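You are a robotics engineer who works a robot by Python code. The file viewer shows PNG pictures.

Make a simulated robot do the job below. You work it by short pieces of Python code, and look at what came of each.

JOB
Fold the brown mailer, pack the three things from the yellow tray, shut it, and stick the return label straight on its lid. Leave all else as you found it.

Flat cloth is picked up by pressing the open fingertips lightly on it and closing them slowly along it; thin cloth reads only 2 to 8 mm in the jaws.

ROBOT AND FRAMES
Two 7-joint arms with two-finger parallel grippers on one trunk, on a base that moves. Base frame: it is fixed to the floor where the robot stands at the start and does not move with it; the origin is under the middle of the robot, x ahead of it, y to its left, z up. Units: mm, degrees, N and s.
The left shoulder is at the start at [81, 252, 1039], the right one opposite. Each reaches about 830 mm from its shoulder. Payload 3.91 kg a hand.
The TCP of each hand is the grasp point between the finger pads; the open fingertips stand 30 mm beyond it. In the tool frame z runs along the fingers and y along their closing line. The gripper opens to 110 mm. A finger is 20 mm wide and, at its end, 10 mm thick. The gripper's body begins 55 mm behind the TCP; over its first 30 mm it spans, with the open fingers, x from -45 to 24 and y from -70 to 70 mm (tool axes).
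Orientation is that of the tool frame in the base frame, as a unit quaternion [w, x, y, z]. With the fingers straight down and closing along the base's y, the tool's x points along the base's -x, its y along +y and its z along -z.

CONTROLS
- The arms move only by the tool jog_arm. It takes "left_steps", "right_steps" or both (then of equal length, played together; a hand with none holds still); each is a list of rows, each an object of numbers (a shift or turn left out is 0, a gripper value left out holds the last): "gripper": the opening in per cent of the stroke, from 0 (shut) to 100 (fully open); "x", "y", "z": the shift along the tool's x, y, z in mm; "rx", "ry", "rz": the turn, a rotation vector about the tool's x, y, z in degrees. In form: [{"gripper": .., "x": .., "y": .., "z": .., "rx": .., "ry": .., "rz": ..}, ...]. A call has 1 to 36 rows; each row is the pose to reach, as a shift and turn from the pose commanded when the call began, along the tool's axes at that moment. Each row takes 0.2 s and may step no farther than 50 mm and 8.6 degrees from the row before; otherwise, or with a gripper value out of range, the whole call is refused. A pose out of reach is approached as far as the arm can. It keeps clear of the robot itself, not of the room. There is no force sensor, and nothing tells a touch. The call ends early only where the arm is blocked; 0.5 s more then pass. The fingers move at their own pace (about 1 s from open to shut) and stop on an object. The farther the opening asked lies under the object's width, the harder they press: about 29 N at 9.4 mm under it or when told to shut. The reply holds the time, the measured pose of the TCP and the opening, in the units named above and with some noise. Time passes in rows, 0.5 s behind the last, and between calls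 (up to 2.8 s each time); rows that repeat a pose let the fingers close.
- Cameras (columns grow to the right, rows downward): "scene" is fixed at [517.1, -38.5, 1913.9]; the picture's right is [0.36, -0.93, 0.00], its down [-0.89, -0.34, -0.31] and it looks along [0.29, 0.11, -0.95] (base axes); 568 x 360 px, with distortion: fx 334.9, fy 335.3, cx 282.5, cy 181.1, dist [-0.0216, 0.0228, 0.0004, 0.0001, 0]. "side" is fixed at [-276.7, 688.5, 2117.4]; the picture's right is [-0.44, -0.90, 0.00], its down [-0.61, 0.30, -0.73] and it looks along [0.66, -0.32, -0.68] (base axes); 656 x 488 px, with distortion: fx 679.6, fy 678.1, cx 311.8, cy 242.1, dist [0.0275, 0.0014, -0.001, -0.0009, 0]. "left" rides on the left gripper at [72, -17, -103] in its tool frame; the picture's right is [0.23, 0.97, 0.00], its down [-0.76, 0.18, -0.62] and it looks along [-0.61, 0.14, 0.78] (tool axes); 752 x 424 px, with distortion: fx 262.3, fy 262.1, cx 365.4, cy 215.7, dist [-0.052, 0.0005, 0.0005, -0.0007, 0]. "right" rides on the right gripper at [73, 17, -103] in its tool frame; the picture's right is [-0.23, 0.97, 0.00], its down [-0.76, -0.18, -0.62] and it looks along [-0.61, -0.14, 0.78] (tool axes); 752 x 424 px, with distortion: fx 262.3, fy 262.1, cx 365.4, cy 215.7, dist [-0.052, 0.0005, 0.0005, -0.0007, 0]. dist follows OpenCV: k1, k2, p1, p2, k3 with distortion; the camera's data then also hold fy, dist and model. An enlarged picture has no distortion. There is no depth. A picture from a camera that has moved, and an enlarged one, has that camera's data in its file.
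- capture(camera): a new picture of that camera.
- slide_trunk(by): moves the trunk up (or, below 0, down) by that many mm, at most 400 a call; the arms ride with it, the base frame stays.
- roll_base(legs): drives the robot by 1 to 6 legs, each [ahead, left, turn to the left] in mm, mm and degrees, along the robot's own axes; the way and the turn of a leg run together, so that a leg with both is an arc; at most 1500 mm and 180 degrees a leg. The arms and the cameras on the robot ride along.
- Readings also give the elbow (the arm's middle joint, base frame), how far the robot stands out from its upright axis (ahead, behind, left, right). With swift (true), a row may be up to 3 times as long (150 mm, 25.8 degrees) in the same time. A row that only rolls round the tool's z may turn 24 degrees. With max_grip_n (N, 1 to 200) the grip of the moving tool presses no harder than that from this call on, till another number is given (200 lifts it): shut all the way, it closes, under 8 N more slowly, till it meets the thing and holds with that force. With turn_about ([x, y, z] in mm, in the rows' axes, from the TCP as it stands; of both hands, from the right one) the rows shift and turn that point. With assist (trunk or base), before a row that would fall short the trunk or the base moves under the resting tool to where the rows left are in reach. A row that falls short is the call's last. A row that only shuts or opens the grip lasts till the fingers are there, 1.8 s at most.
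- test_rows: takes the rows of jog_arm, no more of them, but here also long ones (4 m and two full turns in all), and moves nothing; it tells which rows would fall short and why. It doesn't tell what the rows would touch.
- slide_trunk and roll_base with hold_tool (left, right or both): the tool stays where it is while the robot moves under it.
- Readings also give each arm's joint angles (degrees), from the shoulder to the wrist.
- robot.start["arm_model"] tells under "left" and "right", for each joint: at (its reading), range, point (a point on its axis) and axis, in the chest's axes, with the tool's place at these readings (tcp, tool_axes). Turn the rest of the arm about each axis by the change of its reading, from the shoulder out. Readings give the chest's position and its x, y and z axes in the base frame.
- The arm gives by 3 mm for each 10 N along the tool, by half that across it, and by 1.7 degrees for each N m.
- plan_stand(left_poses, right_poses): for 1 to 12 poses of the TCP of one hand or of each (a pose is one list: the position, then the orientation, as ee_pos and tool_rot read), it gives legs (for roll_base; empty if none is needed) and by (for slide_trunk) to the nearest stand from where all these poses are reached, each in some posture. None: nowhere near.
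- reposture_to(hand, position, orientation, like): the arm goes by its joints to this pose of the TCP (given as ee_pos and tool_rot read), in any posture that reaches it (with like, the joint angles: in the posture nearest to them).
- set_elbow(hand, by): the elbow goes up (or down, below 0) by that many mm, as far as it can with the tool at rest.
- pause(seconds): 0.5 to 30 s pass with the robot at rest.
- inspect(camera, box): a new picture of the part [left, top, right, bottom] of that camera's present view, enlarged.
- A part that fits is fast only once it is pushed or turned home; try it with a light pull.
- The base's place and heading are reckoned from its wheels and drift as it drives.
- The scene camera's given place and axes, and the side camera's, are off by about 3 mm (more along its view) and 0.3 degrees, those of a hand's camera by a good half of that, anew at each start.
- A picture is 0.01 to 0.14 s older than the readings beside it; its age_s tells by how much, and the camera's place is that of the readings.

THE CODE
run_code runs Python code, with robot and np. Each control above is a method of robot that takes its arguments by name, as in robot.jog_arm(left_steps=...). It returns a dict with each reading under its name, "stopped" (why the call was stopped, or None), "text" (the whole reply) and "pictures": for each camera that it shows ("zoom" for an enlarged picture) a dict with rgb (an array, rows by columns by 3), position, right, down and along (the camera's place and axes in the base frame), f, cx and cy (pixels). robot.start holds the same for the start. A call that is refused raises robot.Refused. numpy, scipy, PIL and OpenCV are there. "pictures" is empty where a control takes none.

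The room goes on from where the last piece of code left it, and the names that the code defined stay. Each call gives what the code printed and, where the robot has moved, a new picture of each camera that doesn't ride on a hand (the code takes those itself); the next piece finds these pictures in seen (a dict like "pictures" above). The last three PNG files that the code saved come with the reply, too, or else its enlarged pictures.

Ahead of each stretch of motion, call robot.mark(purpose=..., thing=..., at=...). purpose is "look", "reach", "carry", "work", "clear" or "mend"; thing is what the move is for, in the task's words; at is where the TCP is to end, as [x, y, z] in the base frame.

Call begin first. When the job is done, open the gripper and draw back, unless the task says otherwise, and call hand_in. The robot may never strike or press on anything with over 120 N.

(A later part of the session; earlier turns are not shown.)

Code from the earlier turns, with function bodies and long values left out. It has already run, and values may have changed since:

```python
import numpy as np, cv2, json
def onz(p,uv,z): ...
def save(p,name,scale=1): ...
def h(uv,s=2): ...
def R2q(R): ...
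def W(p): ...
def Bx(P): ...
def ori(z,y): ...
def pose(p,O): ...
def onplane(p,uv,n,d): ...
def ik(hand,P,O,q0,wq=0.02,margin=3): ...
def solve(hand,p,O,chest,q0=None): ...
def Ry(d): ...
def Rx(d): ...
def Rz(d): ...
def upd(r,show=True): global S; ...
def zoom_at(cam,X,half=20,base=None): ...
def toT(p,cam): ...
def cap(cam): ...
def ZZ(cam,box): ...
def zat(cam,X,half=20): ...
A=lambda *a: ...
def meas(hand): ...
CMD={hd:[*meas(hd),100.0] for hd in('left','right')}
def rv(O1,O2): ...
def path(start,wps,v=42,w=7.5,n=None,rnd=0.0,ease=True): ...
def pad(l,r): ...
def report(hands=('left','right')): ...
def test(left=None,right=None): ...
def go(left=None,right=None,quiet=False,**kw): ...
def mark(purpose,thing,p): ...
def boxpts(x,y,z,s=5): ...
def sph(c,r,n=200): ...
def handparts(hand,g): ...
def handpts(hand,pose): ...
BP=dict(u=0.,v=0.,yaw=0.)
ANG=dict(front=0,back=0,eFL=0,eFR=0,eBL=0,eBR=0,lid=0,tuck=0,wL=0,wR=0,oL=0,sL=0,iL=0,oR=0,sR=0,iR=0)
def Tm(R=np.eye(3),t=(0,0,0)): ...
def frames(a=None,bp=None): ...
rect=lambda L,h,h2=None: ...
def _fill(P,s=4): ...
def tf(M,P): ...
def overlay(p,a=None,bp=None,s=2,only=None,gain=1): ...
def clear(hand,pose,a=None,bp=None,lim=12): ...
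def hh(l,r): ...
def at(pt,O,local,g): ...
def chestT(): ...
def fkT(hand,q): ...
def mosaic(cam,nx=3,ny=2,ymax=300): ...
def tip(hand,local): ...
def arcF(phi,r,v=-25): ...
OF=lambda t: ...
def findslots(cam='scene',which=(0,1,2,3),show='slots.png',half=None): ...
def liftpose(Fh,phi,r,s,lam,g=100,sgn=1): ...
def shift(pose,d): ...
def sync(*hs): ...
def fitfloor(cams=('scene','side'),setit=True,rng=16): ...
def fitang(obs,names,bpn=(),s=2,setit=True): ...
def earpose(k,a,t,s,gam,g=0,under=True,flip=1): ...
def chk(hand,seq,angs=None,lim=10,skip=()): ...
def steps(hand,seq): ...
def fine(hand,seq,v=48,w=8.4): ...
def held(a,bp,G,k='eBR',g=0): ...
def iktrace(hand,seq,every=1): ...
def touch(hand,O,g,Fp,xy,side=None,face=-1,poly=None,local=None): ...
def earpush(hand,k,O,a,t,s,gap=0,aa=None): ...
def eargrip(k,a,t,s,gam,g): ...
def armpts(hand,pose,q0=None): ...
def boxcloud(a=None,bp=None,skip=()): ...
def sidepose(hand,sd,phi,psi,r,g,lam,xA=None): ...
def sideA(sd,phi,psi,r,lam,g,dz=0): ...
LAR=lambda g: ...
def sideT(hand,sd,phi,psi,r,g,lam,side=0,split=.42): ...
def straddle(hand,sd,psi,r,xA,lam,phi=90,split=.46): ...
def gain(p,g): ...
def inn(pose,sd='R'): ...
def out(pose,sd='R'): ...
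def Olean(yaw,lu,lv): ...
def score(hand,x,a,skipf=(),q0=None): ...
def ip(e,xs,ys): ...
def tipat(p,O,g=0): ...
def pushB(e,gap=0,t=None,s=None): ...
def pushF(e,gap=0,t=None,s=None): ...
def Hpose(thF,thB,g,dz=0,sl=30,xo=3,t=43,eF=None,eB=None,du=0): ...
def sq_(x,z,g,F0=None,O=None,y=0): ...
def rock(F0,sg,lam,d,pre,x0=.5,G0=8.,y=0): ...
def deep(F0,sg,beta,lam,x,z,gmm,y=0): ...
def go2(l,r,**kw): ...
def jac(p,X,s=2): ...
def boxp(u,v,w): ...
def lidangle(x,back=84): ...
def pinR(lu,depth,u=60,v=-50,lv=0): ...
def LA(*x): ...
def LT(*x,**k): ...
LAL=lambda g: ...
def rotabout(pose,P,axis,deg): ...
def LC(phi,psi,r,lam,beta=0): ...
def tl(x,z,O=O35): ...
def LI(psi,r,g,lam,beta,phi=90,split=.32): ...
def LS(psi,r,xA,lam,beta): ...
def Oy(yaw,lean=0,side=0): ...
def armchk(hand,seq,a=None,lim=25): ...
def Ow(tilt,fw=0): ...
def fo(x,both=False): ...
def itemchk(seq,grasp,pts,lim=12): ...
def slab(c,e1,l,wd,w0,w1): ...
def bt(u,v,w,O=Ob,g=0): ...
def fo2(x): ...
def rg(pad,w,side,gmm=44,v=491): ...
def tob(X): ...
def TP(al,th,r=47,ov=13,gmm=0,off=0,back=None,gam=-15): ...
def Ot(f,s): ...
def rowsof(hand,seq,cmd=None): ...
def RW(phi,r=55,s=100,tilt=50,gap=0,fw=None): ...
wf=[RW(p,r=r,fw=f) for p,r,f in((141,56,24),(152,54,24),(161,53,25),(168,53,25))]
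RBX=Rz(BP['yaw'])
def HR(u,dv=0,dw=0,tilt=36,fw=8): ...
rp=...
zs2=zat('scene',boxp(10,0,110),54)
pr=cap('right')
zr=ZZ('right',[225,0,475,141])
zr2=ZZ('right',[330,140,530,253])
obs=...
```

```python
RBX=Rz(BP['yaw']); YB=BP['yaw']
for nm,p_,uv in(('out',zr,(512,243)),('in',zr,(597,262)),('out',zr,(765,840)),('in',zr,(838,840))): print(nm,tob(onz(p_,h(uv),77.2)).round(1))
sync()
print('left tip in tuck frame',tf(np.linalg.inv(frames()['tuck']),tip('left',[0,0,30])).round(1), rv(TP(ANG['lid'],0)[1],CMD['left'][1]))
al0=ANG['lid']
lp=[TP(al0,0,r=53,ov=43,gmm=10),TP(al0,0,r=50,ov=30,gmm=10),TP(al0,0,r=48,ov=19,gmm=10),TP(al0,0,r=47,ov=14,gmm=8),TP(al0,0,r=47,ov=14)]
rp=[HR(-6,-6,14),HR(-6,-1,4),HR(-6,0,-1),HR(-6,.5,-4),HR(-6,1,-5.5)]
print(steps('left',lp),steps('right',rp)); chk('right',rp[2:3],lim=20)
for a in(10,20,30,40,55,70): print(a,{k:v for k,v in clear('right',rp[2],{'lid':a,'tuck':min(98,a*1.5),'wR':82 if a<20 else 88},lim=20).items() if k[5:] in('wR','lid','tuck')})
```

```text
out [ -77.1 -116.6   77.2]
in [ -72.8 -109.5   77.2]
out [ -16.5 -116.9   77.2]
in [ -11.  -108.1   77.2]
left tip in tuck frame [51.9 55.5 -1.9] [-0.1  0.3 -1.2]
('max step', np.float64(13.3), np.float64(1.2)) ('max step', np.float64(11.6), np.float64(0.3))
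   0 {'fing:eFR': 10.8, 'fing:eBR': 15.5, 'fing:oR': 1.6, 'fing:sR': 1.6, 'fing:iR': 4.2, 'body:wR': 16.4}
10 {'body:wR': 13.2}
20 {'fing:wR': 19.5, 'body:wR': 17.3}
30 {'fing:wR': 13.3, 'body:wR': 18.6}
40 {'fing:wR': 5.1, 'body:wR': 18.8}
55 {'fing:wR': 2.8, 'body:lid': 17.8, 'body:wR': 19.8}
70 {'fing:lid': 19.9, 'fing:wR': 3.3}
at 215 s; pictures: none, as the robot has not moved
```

```python
rp=[HR(-6,-7,14),HR(-6,-2.5,3),HR(-6,-1.5,-2),HR(-6,-1,-5),HR(-6,-.7,-6.5)]
lp=[shift(x,RBX@A(.8,0,0)) for x in lp]
mark('reach','right wall and tuck flap of the mailer',rp[-1][0]); go(lp,rp)
print('left tip in tuck frame',tf(np.linalg.inv(frames()['tuck']),tip('left',[0,0,30])).round(1),tob(tip('right',[0,0,30])))
zs2=zat('scene',boxp(10,0,120),56); save(overlay(zs2,gain=1.4,only=['lid','tuck','wL','wR','sL','sR','front']),'b.png')
pr=cap('right'); save(overlay(pr,gain=1.2,only=['lid','tuck','wL','wR','back','sR','front','oR']),'c.png')
zd=zat('side',boxp(90,90,250),30); save(overlay(zd,gain=1.4,only=['lid','tuck','wL']),'a.png')
```

```text
TXT: ["left joints allow a turn about the tool's z of: [290.0, -80.0]", "right joints allow a turn about the tool's z of: [90.0, -250.0]"]
left at [114.8 123.7 263.5] err [ 0.5 -1.5 -0.1] rot [-0.2 -0.3 -0.3] open 1.5 q [ 75.  23. -36.  66. 144. -75. 104.] elb [-153.  393.  170.]
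right at [ -25.2 -111.    97.2] err [ 1.  -2.4  2.4] rot [-0.4 -0.3  0.2] open 0.0 q [ 110.   54. -103.  120.   86.  -41.   79.] elb [-203. -481.  320.]
left tip in tuck frame [46.8 84.5 -1.4] [  -4.5 -121.1   73. ]
at 216 s; pictures: scene, side, b.png, c.png, a.png
```

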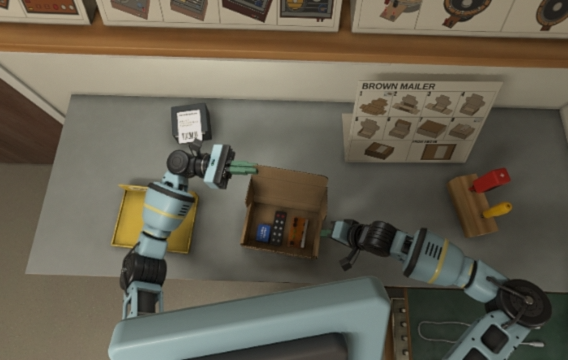

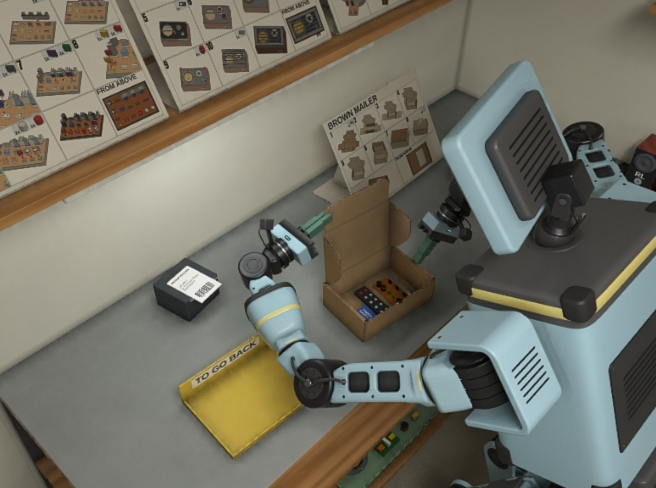

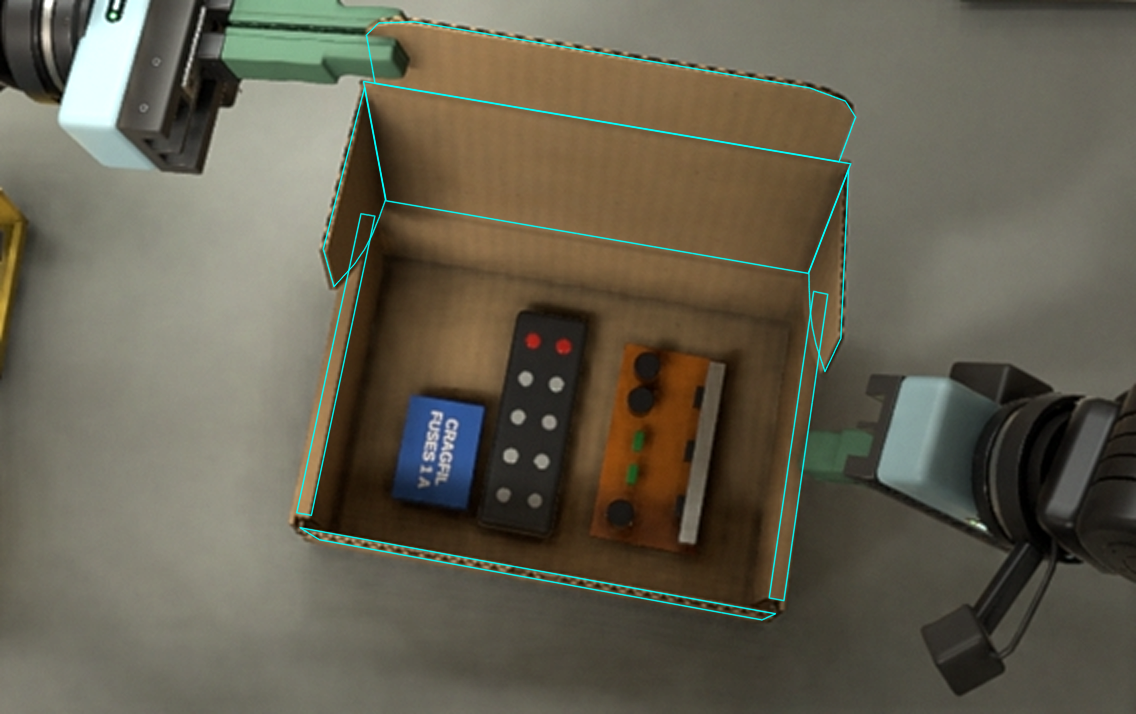

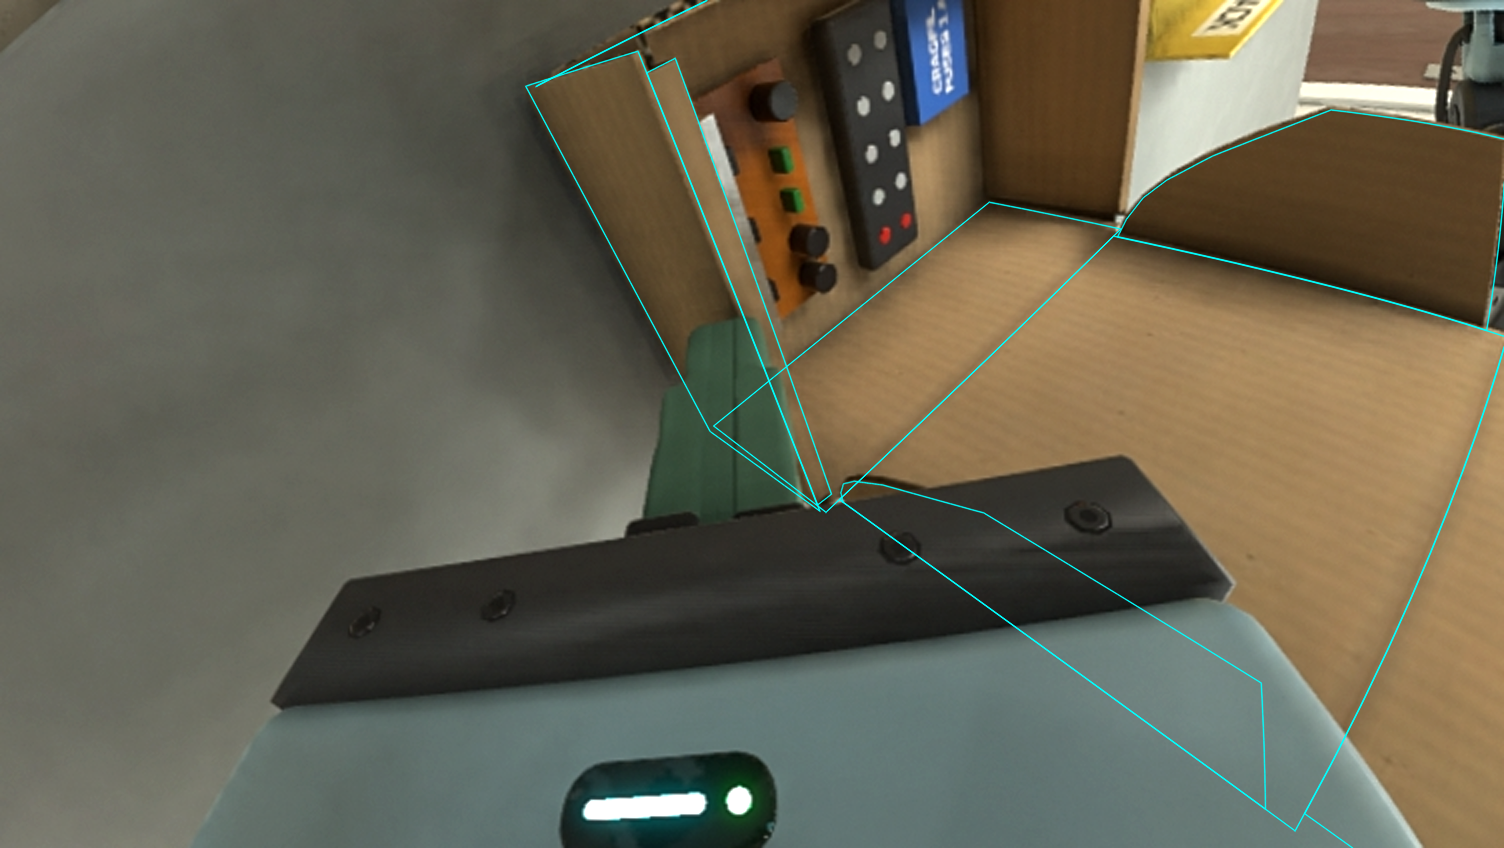

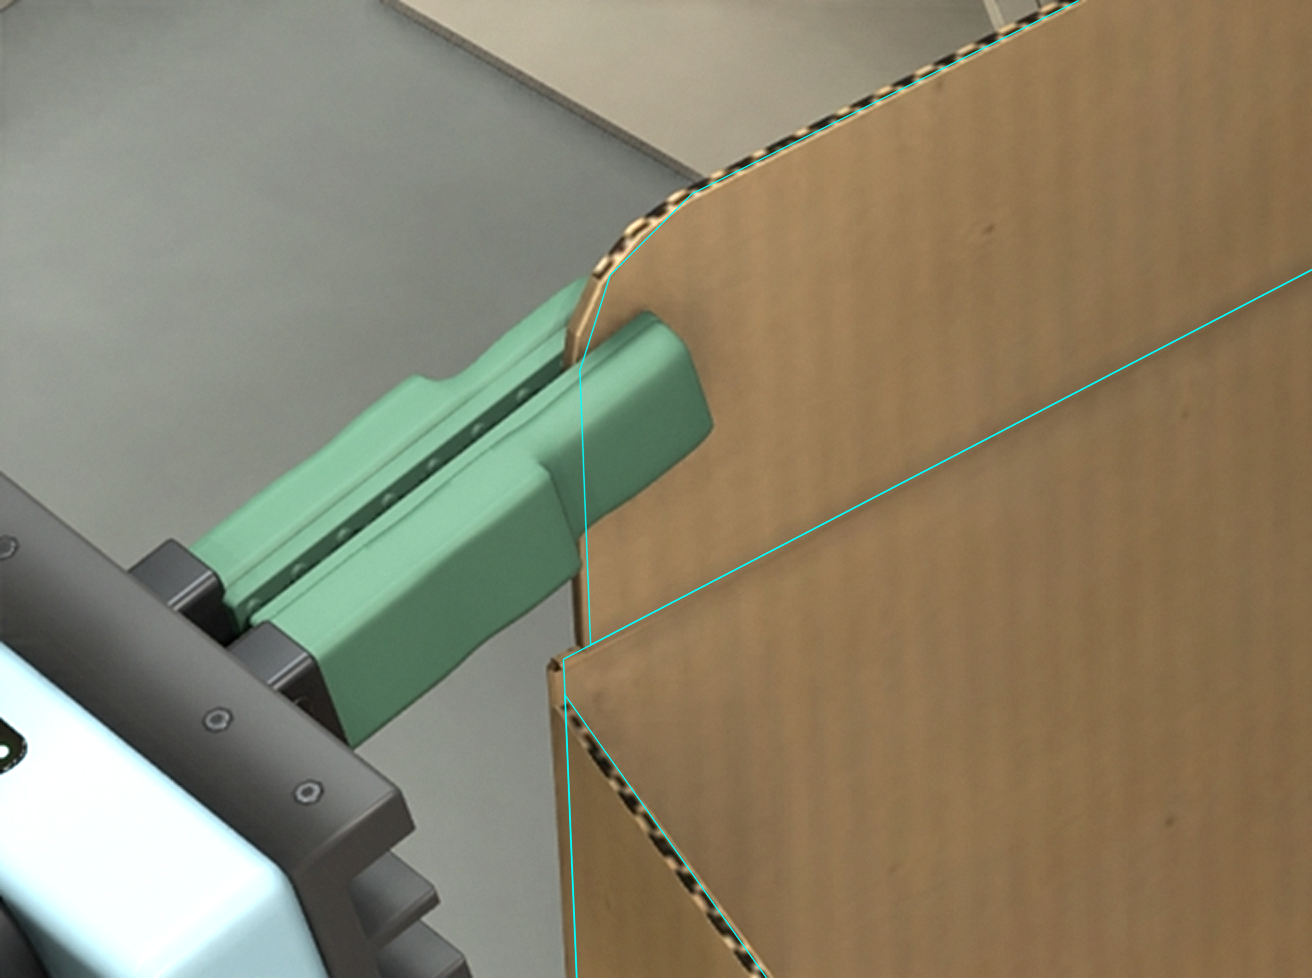

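```python
sync('left'); c=CMD['left']; Ft=frames()['tuck']; d=Ft[:3,:3]@A(.3,4.2,0)
lp=[(c[0],c[1],8/1.1),(c[0]+d,c[1],8/1.1),(c[0]+d,c[1],0)]
rp=[HR(-6,-.3,-7.5)]
mark('reach','tuck flap of the mailer lid',lp[-1][0]); go(lp,rp)
ANG.update(lid=0.2,tuck=0); sync('left')
def T4(p): M=np.eye(4); M[:3,:3]=p[1]; M[:3,3]=p[0]; return M
Tg=np.linalg.inv(frames()['tuck'])@T4(CMD['left']); print('grip',tf(Tg,[0,0,30]).round(1))
def TQ(al,th,g=0,back=None,d=(0,0,0)):
    a={'lid':al,'tuck':th}
    if back is not None: a['back']=back
    M=frames(a)['tuck']@Tg; return (M[:3,3]+RBX@np.array(d,float),M[:3,:3],g)
AT=[(1.5,2.5),(4.5,7),(7.5,12),(10.5,17),(13.5,22),(16.5,27),(19.5,32),(22,36)]
lp=[TQ(a,t) for a,t in AT]; print(steps('left',lp))
full=lp+[TQ(a,t) for a,t in((30,48),(40,62),(48,75),(55,87),(62,97),(72,97))]; test(full,None)
```

```text
TXT: ["left joints allow a turn about the tool's z of: [290.0, -70.0]", "right joints allow a turn about the tool's z of: [90.0, -250.0]"]
left at [115.  128.9 264. ] err [-0.4  1.1  0.2] rot [ 0.5 -0.   0.1] open 1.5 q [ 75.  24. -35.  66. 144. -75. 104.] elb [-158.  394.  168.]
right at [ -25.1 -109.5   96.4] err [ 1.  -1.2  2.6] rot [-0.  -0.1  0.3] open 0.0 q [ 110.   54. -103.  120.   86.  -41.   80.] elb [-202. -478.  321.]
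grip [47.2 89.8  0.2]
('max step', np.float64(13.3), np.float64(8.0))
test: every row is in reach
at 218 s; pictures: scene, side
```

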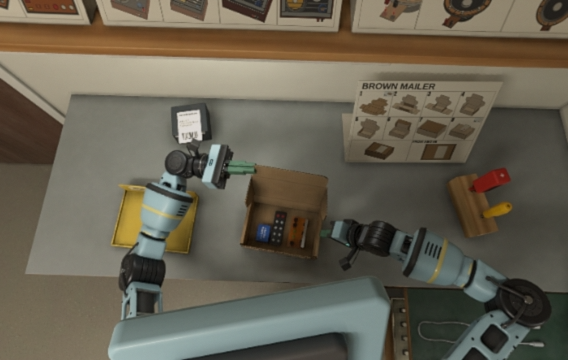

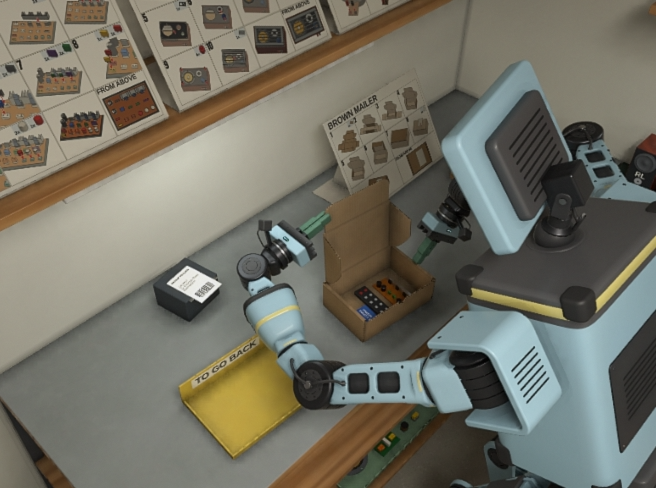

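```python
mark('work','lid and tuck flap of the mailer',TQ(72,97)[0]); go(lp,None); report(['right'])
ANG.update(lid=22,tuck=36)
def look3():
    global zs2,pr,zd
    zs2=zat('scene',boxp(0,0,130),56); save(overlay(zs2,gain=1.4,only=['lid','tuck','wL','wR','sL','sR','front']),'b.png')
    pr=cap('right'); save(overlay(pr,gain=1.2,only=['lid','tuck','wL','wR','back','sR','front']),'c.png')
    zd=zat('side',boxp(10,20,140),80); save(overlay(zd,gain=1.4,only=['lid','tuck','wL','wR','sL','front']),'a.png')
look3()
```

```text
TXT: ["left joints allow a turn about the tool's z of: [240.0, -130.0]"]
left at [ 23.6 142.6 243.2] err [-1.3  0.7  1.7] rot [-0.   0.1  0.1] open 1.5 q [ 64.  25. -25.  82. 135. -86.  56.] elb [-193.  407.  130.]
right at [ -25.2 -109.6   96.4] err [ 0.9 -1.3  2.6] rot [-0.  -0.3  0.4] open 0.0 q [ 110.   54. -103.  119.   86.  -41.   80.] elb [-202. -478.  321.]
at 220 s; pictures: scene, side, b.png, c.png, a.png
```

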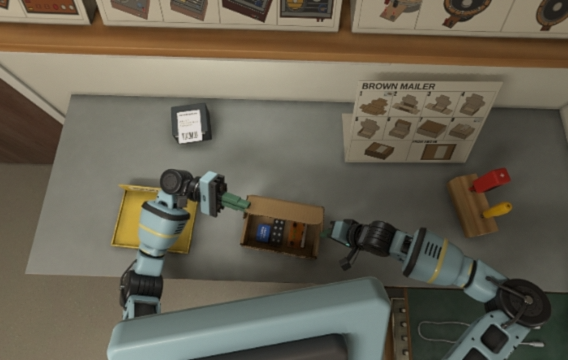

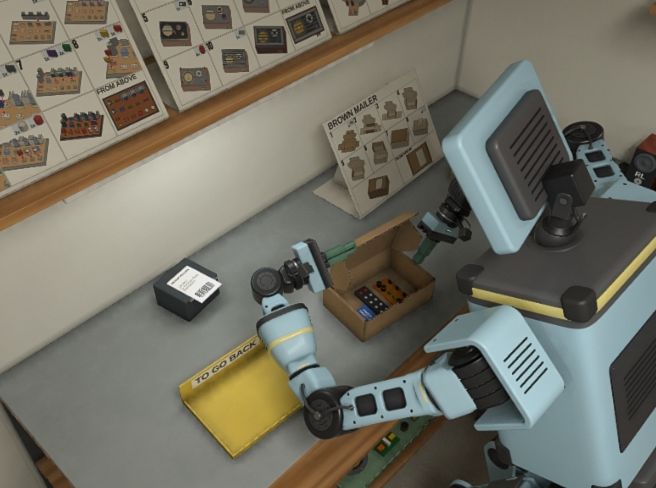

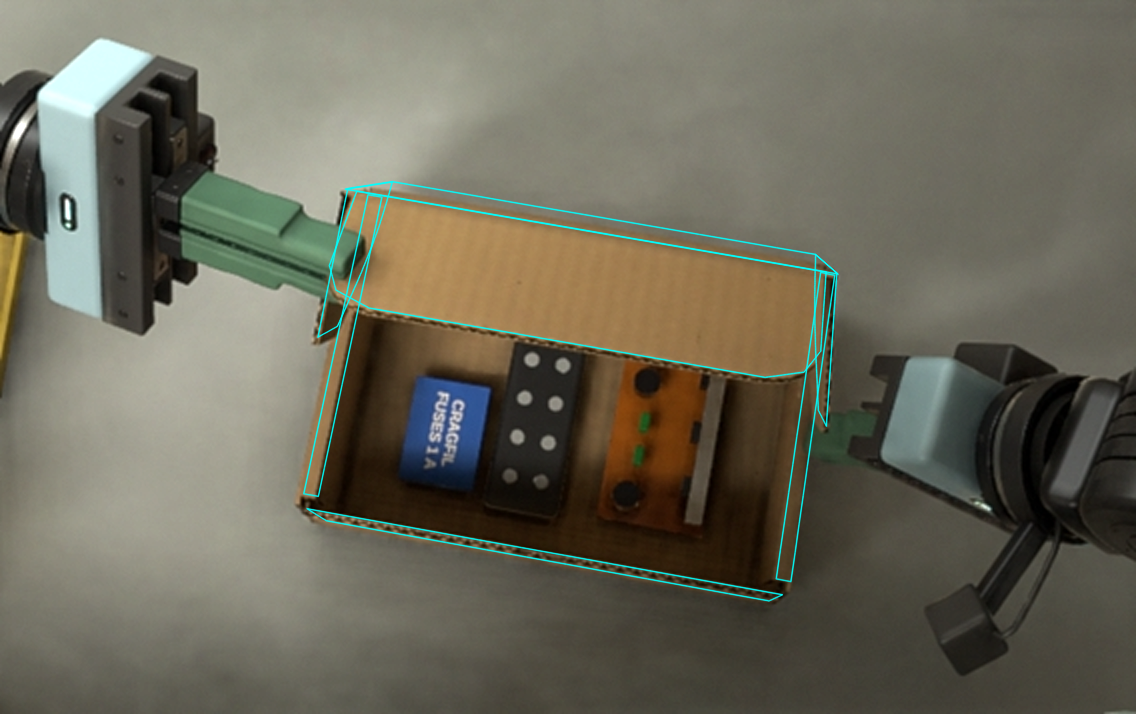

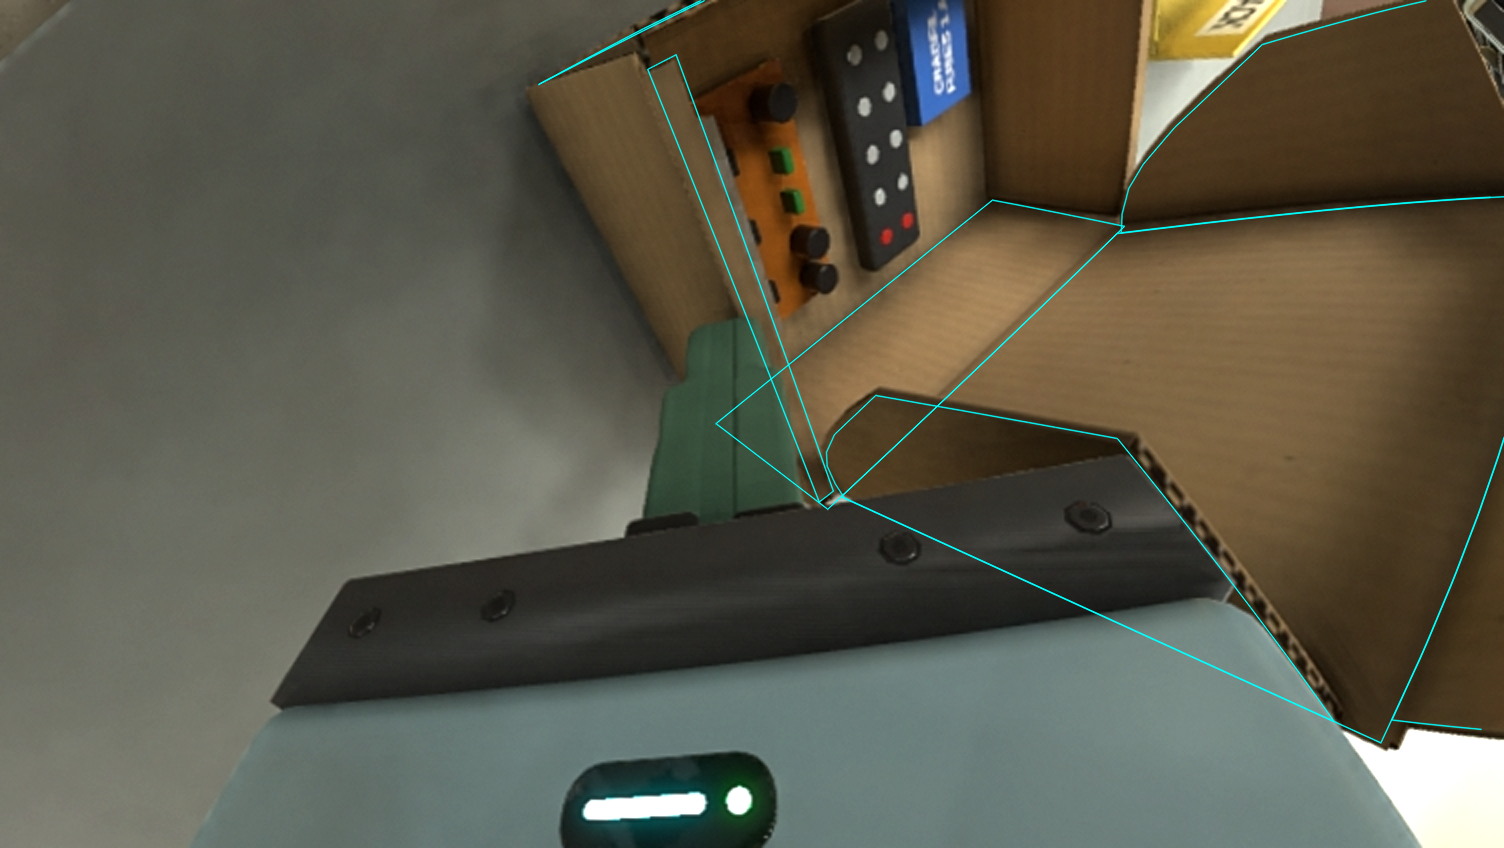

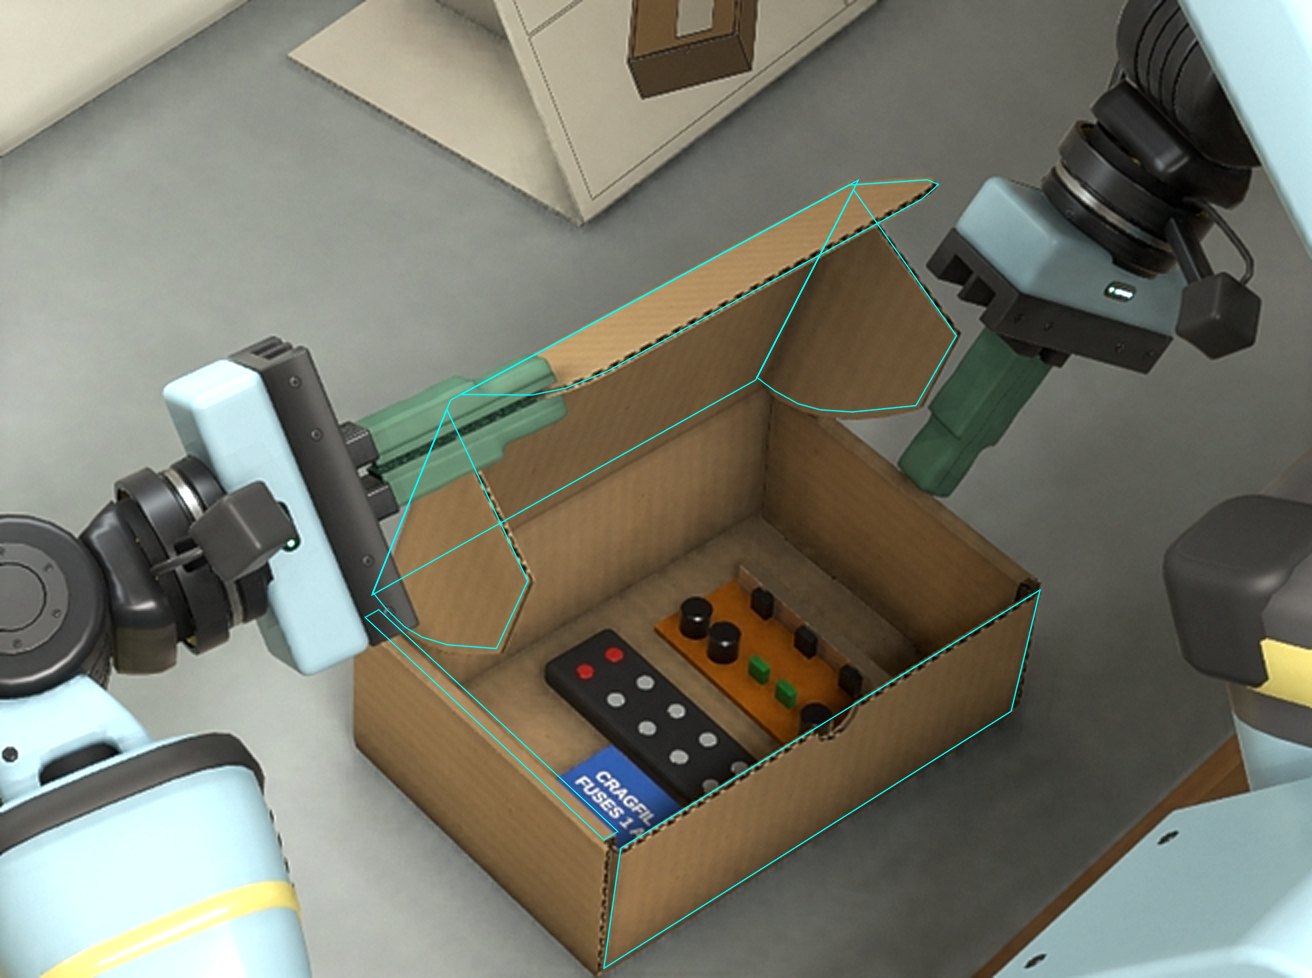

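```python
zr=ZZ('right',[380,190,470,260]); save(gain(zr,1.8),'a.png',2)
z1=zat('side',boxp(55,-108,80),10); save(gain(z1,1.8),'b.png',2)
z2=zat('right',boxp(55,108,80),16); save(gain(z2,1.8),'c.png',2)
```

```text
at 220 s; pictures: a.png, b.png, c.png
```

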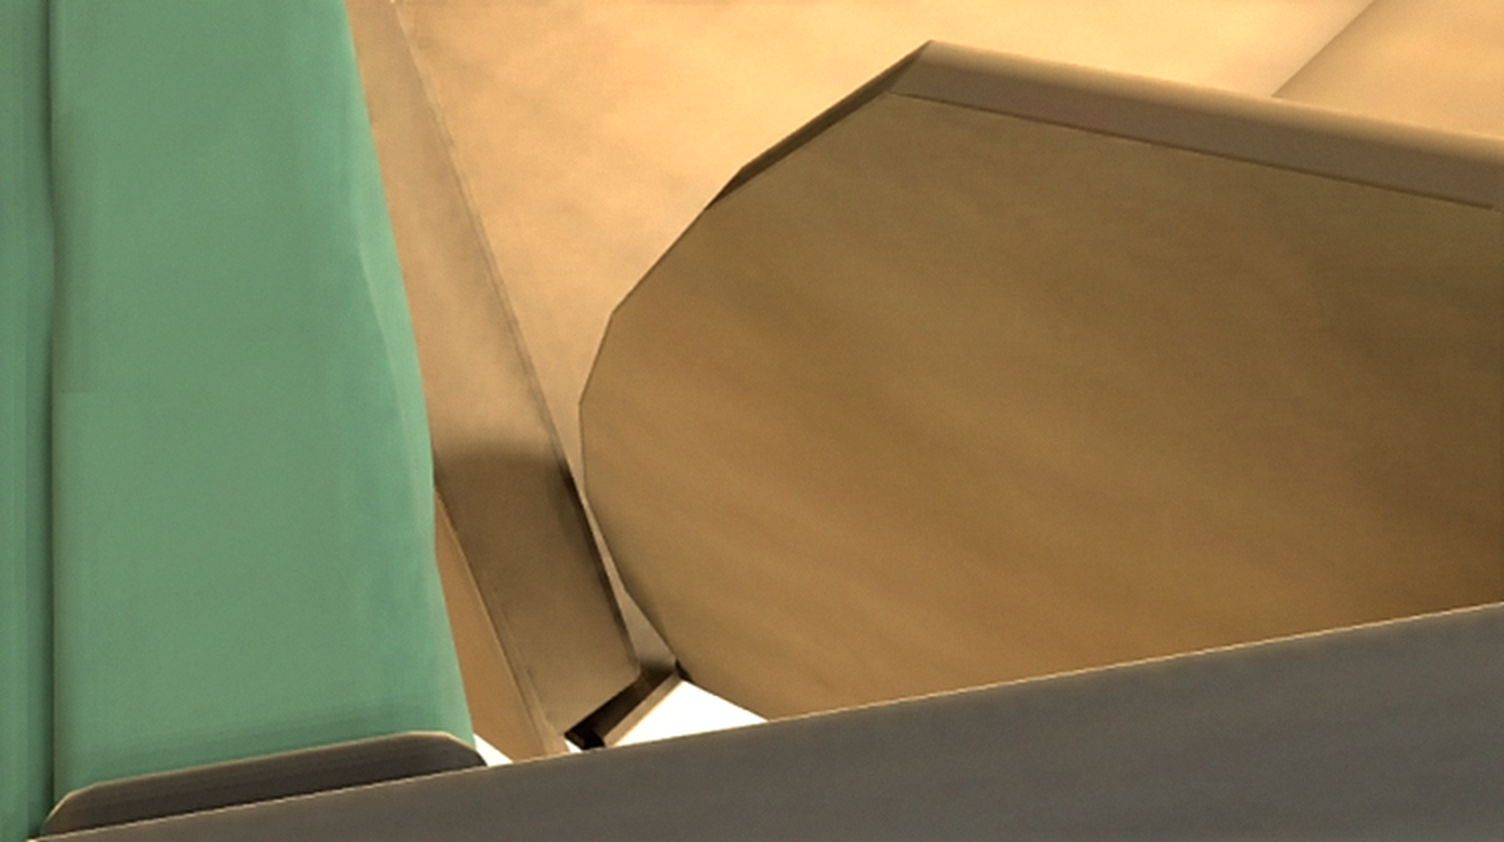

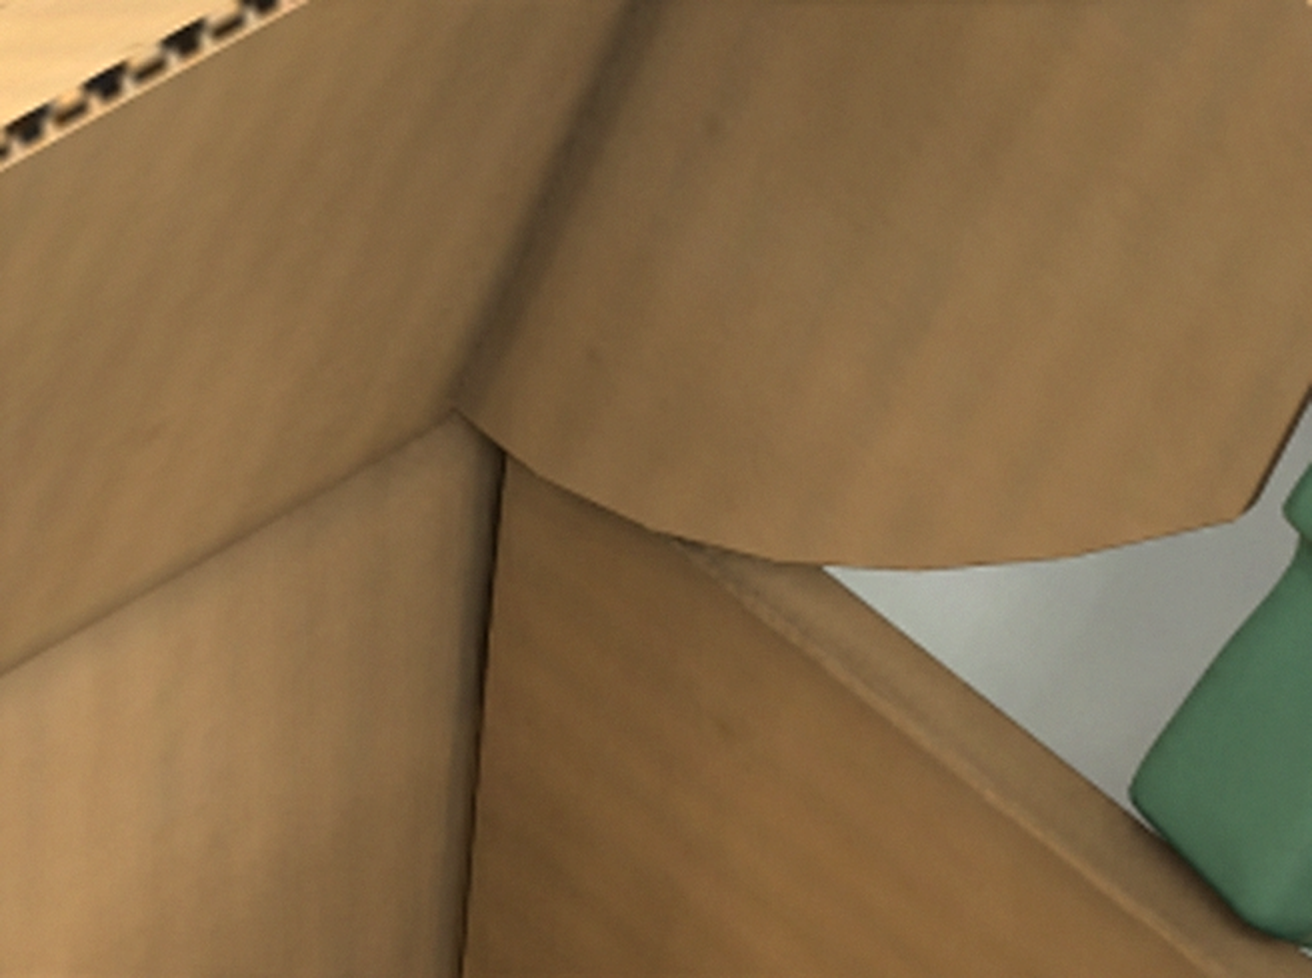

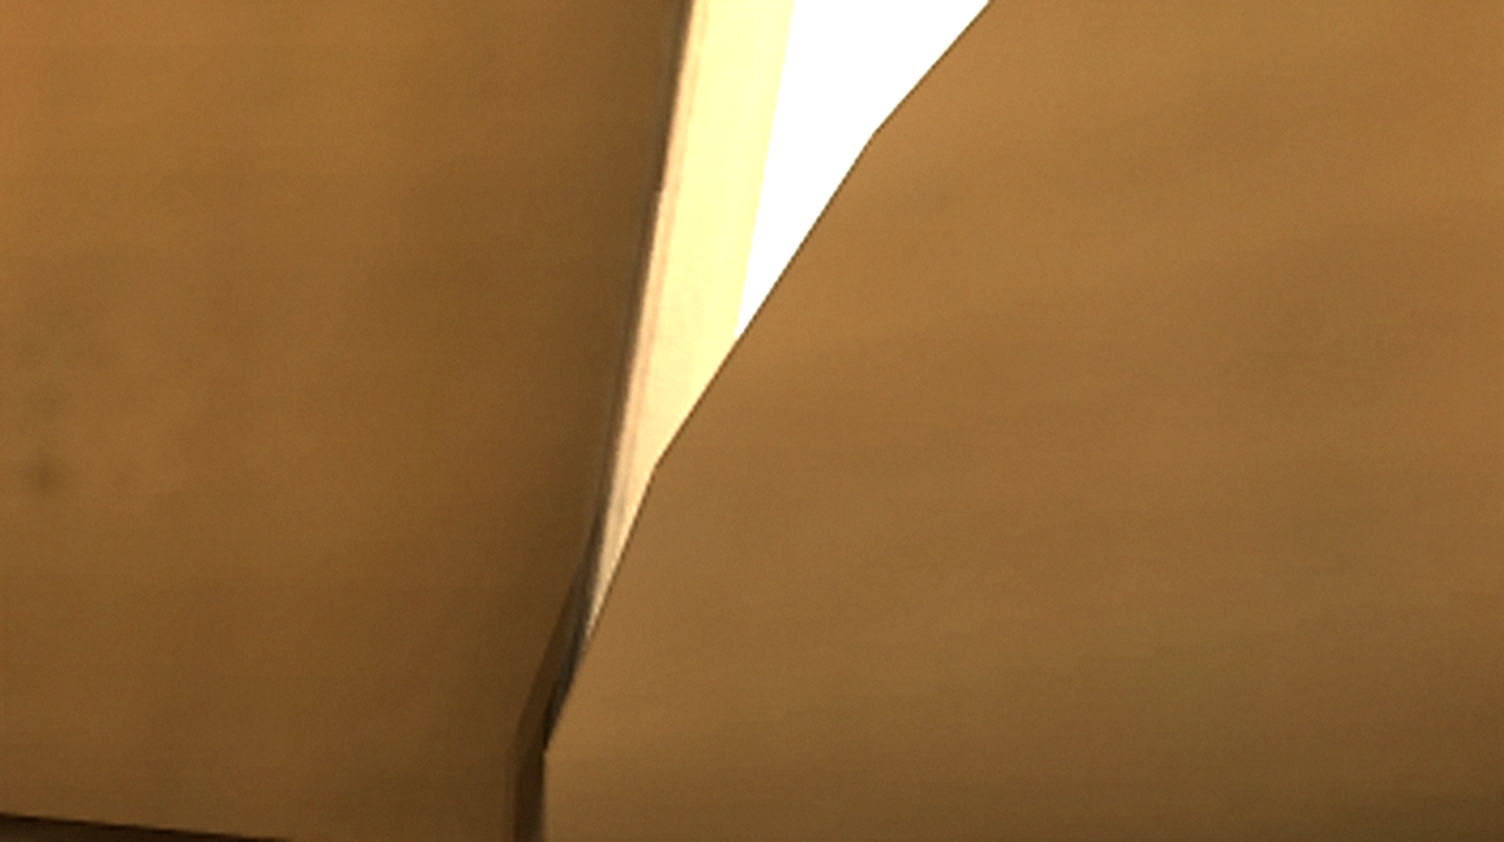

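```python
AT=[(24.5,39),(27.5,43.5),(30.5,48),(33.5,52.5),(36,57),(38,60)]
lp=[TQ(a,t) for a,t in AT]
mark('work','lid and tuck flap of the mailer',TQ(72,97)[0]); go(lp,None); report(['right'])
ANG.update(lid=38,tuck=60,wR=86,wL=87); look3()
zr=ZZ('right',[360,140,500,250]); save(gain(zr,1.8),'c.png',2)
```

```text
TXT: ["left joints allow a turn about the tool's z of: [200.0, -180.0]"]
left at [-20.9 148.9 199.7] err [-1.   0.5  2.1] rot [0.3 0.2 0.6] open 1.5 q [ 56.  25. -20.  90. 125. -93.  19.] elb [-230.  409.  104.]
right at [ -25.5 -109.6   96.3] err [ 0.6 -1.4  2.5] rot [-0.  -0.3  0.4] open 0.0 q [ 110.   54. -103.  119.   86.  -41.   80.] elb [-202. -478.  321.]
at 221 s; pictures: scene, side, b.png, a.png, c.png
```

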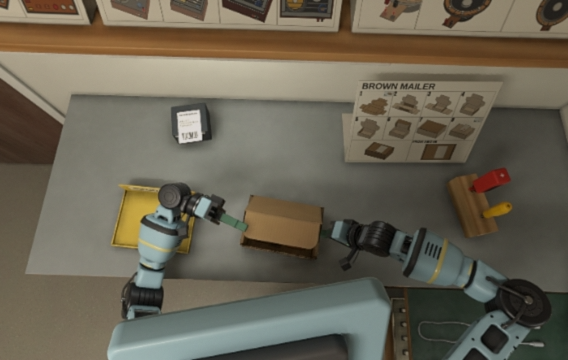

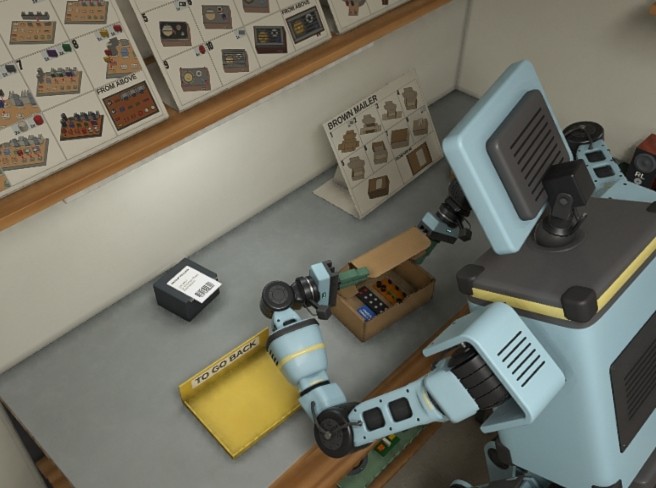

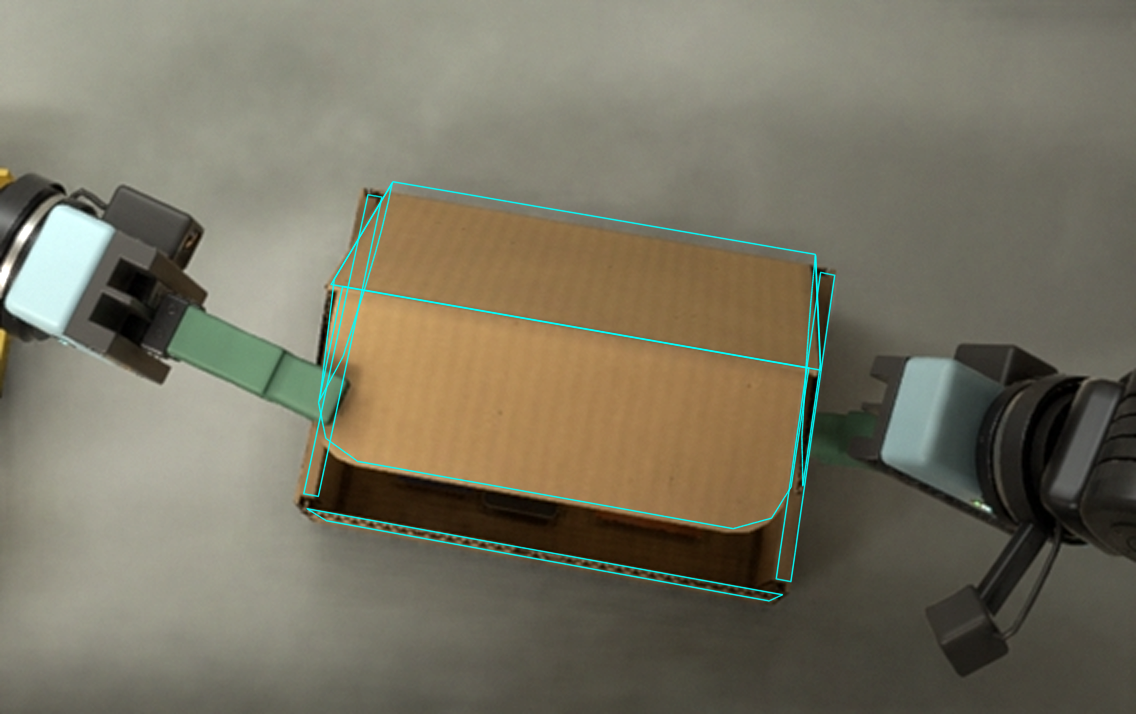

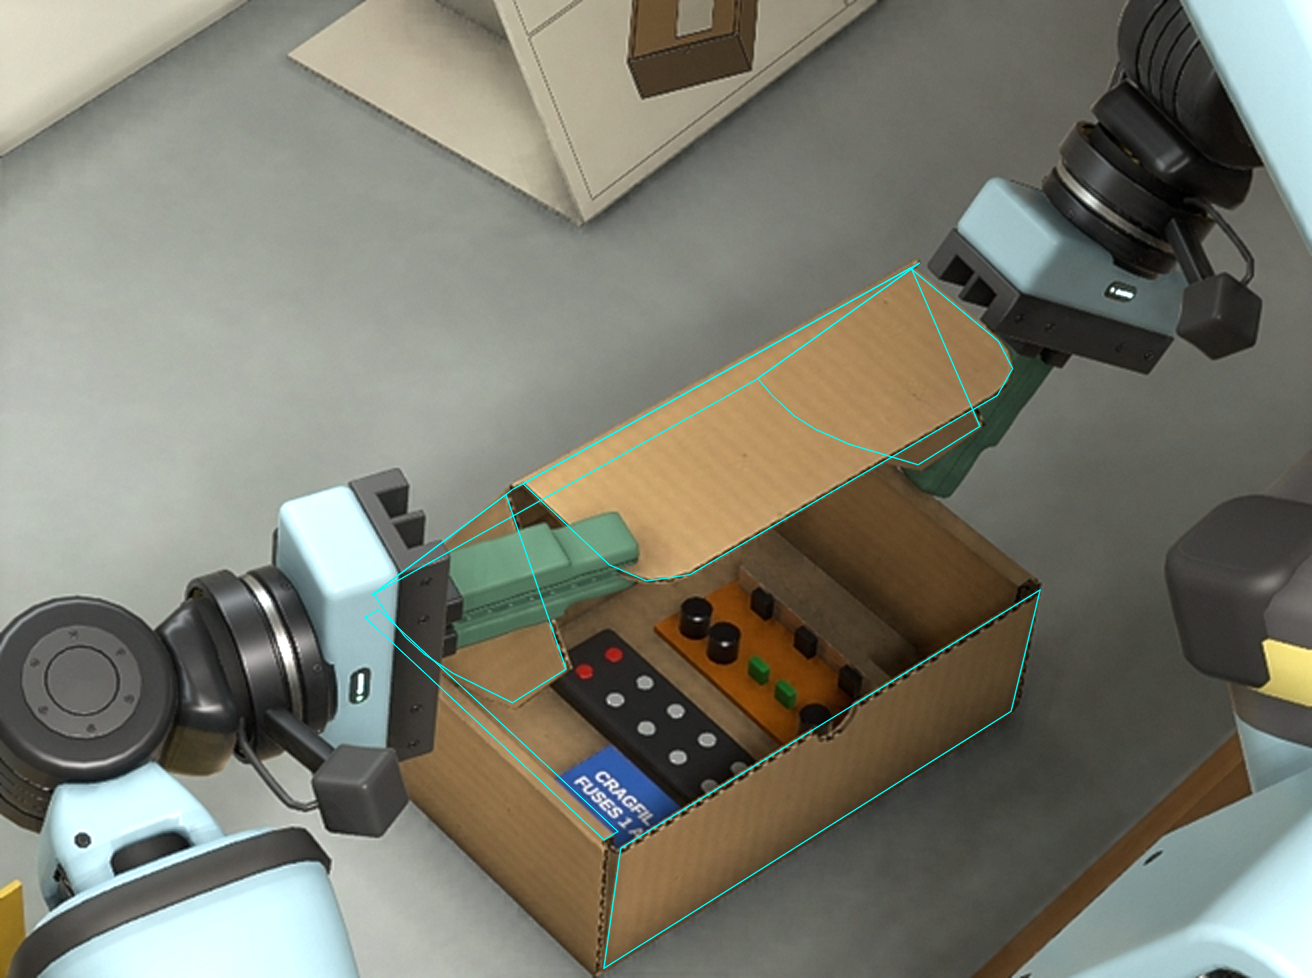

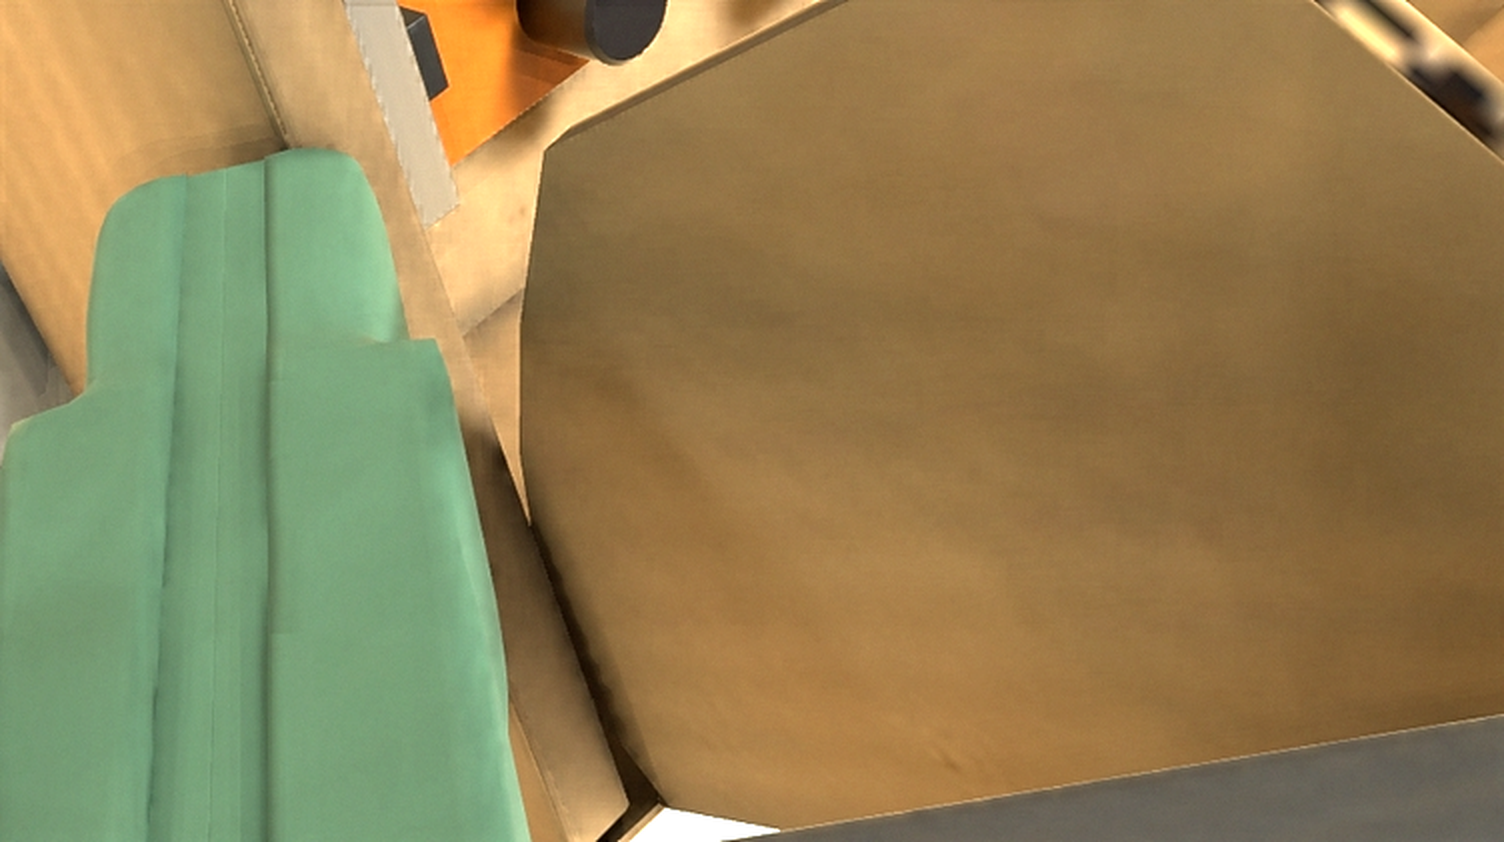

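```python
sync('left')
AT=[(40,63),(43,68),(46,73),(49,78),(52,83),(55,88),(58,92.5),(61,95.5),(63,96.5)]
lp=[TQ(a,t) for a,t in AT]; print(steps('left',lp))
mark('work','lid and tuck flap of the mailer',TQ(72,97)[0]); go(lp,None); report(['right'])
ANG.update(lid=63,tuck=96.5,wR=87,wL=87); look3()
print(tob(tf(frames()['tuck'],(71,0,0))))
pl=cap('left'); save(overlay(pl,gain=1.4,only=['lid','tuck','wL','sL','front','oL']),'b.png')
```

```text
('max step', np.float64(11.3), np.float64(8.0))
TXT: ["left joints allow a turn about the tool's z of: [130.0, -250.0]"]
left at [-41.9 154.3 116.5] err [-0.   2.8 -1.3] rot [ 0.3  0.3 -0.6] open 1.5 q [ 44.  24. -14.  98. 106. -93. -42.] elb [-283.  405.   72.]
right at [ -25.2 -109.3   96.4] err [ 0.9 -1.1  2.6] rot [-0.  -0.1  0.3] open 0.0 q [ 110.   54. -103.  119.   86.  -41.   80.] elb [-202. -478.  321.]
[-74.7  -0.   89.5]
at 223 s; pictures: scene, side, c.png, a.png, b.png
```

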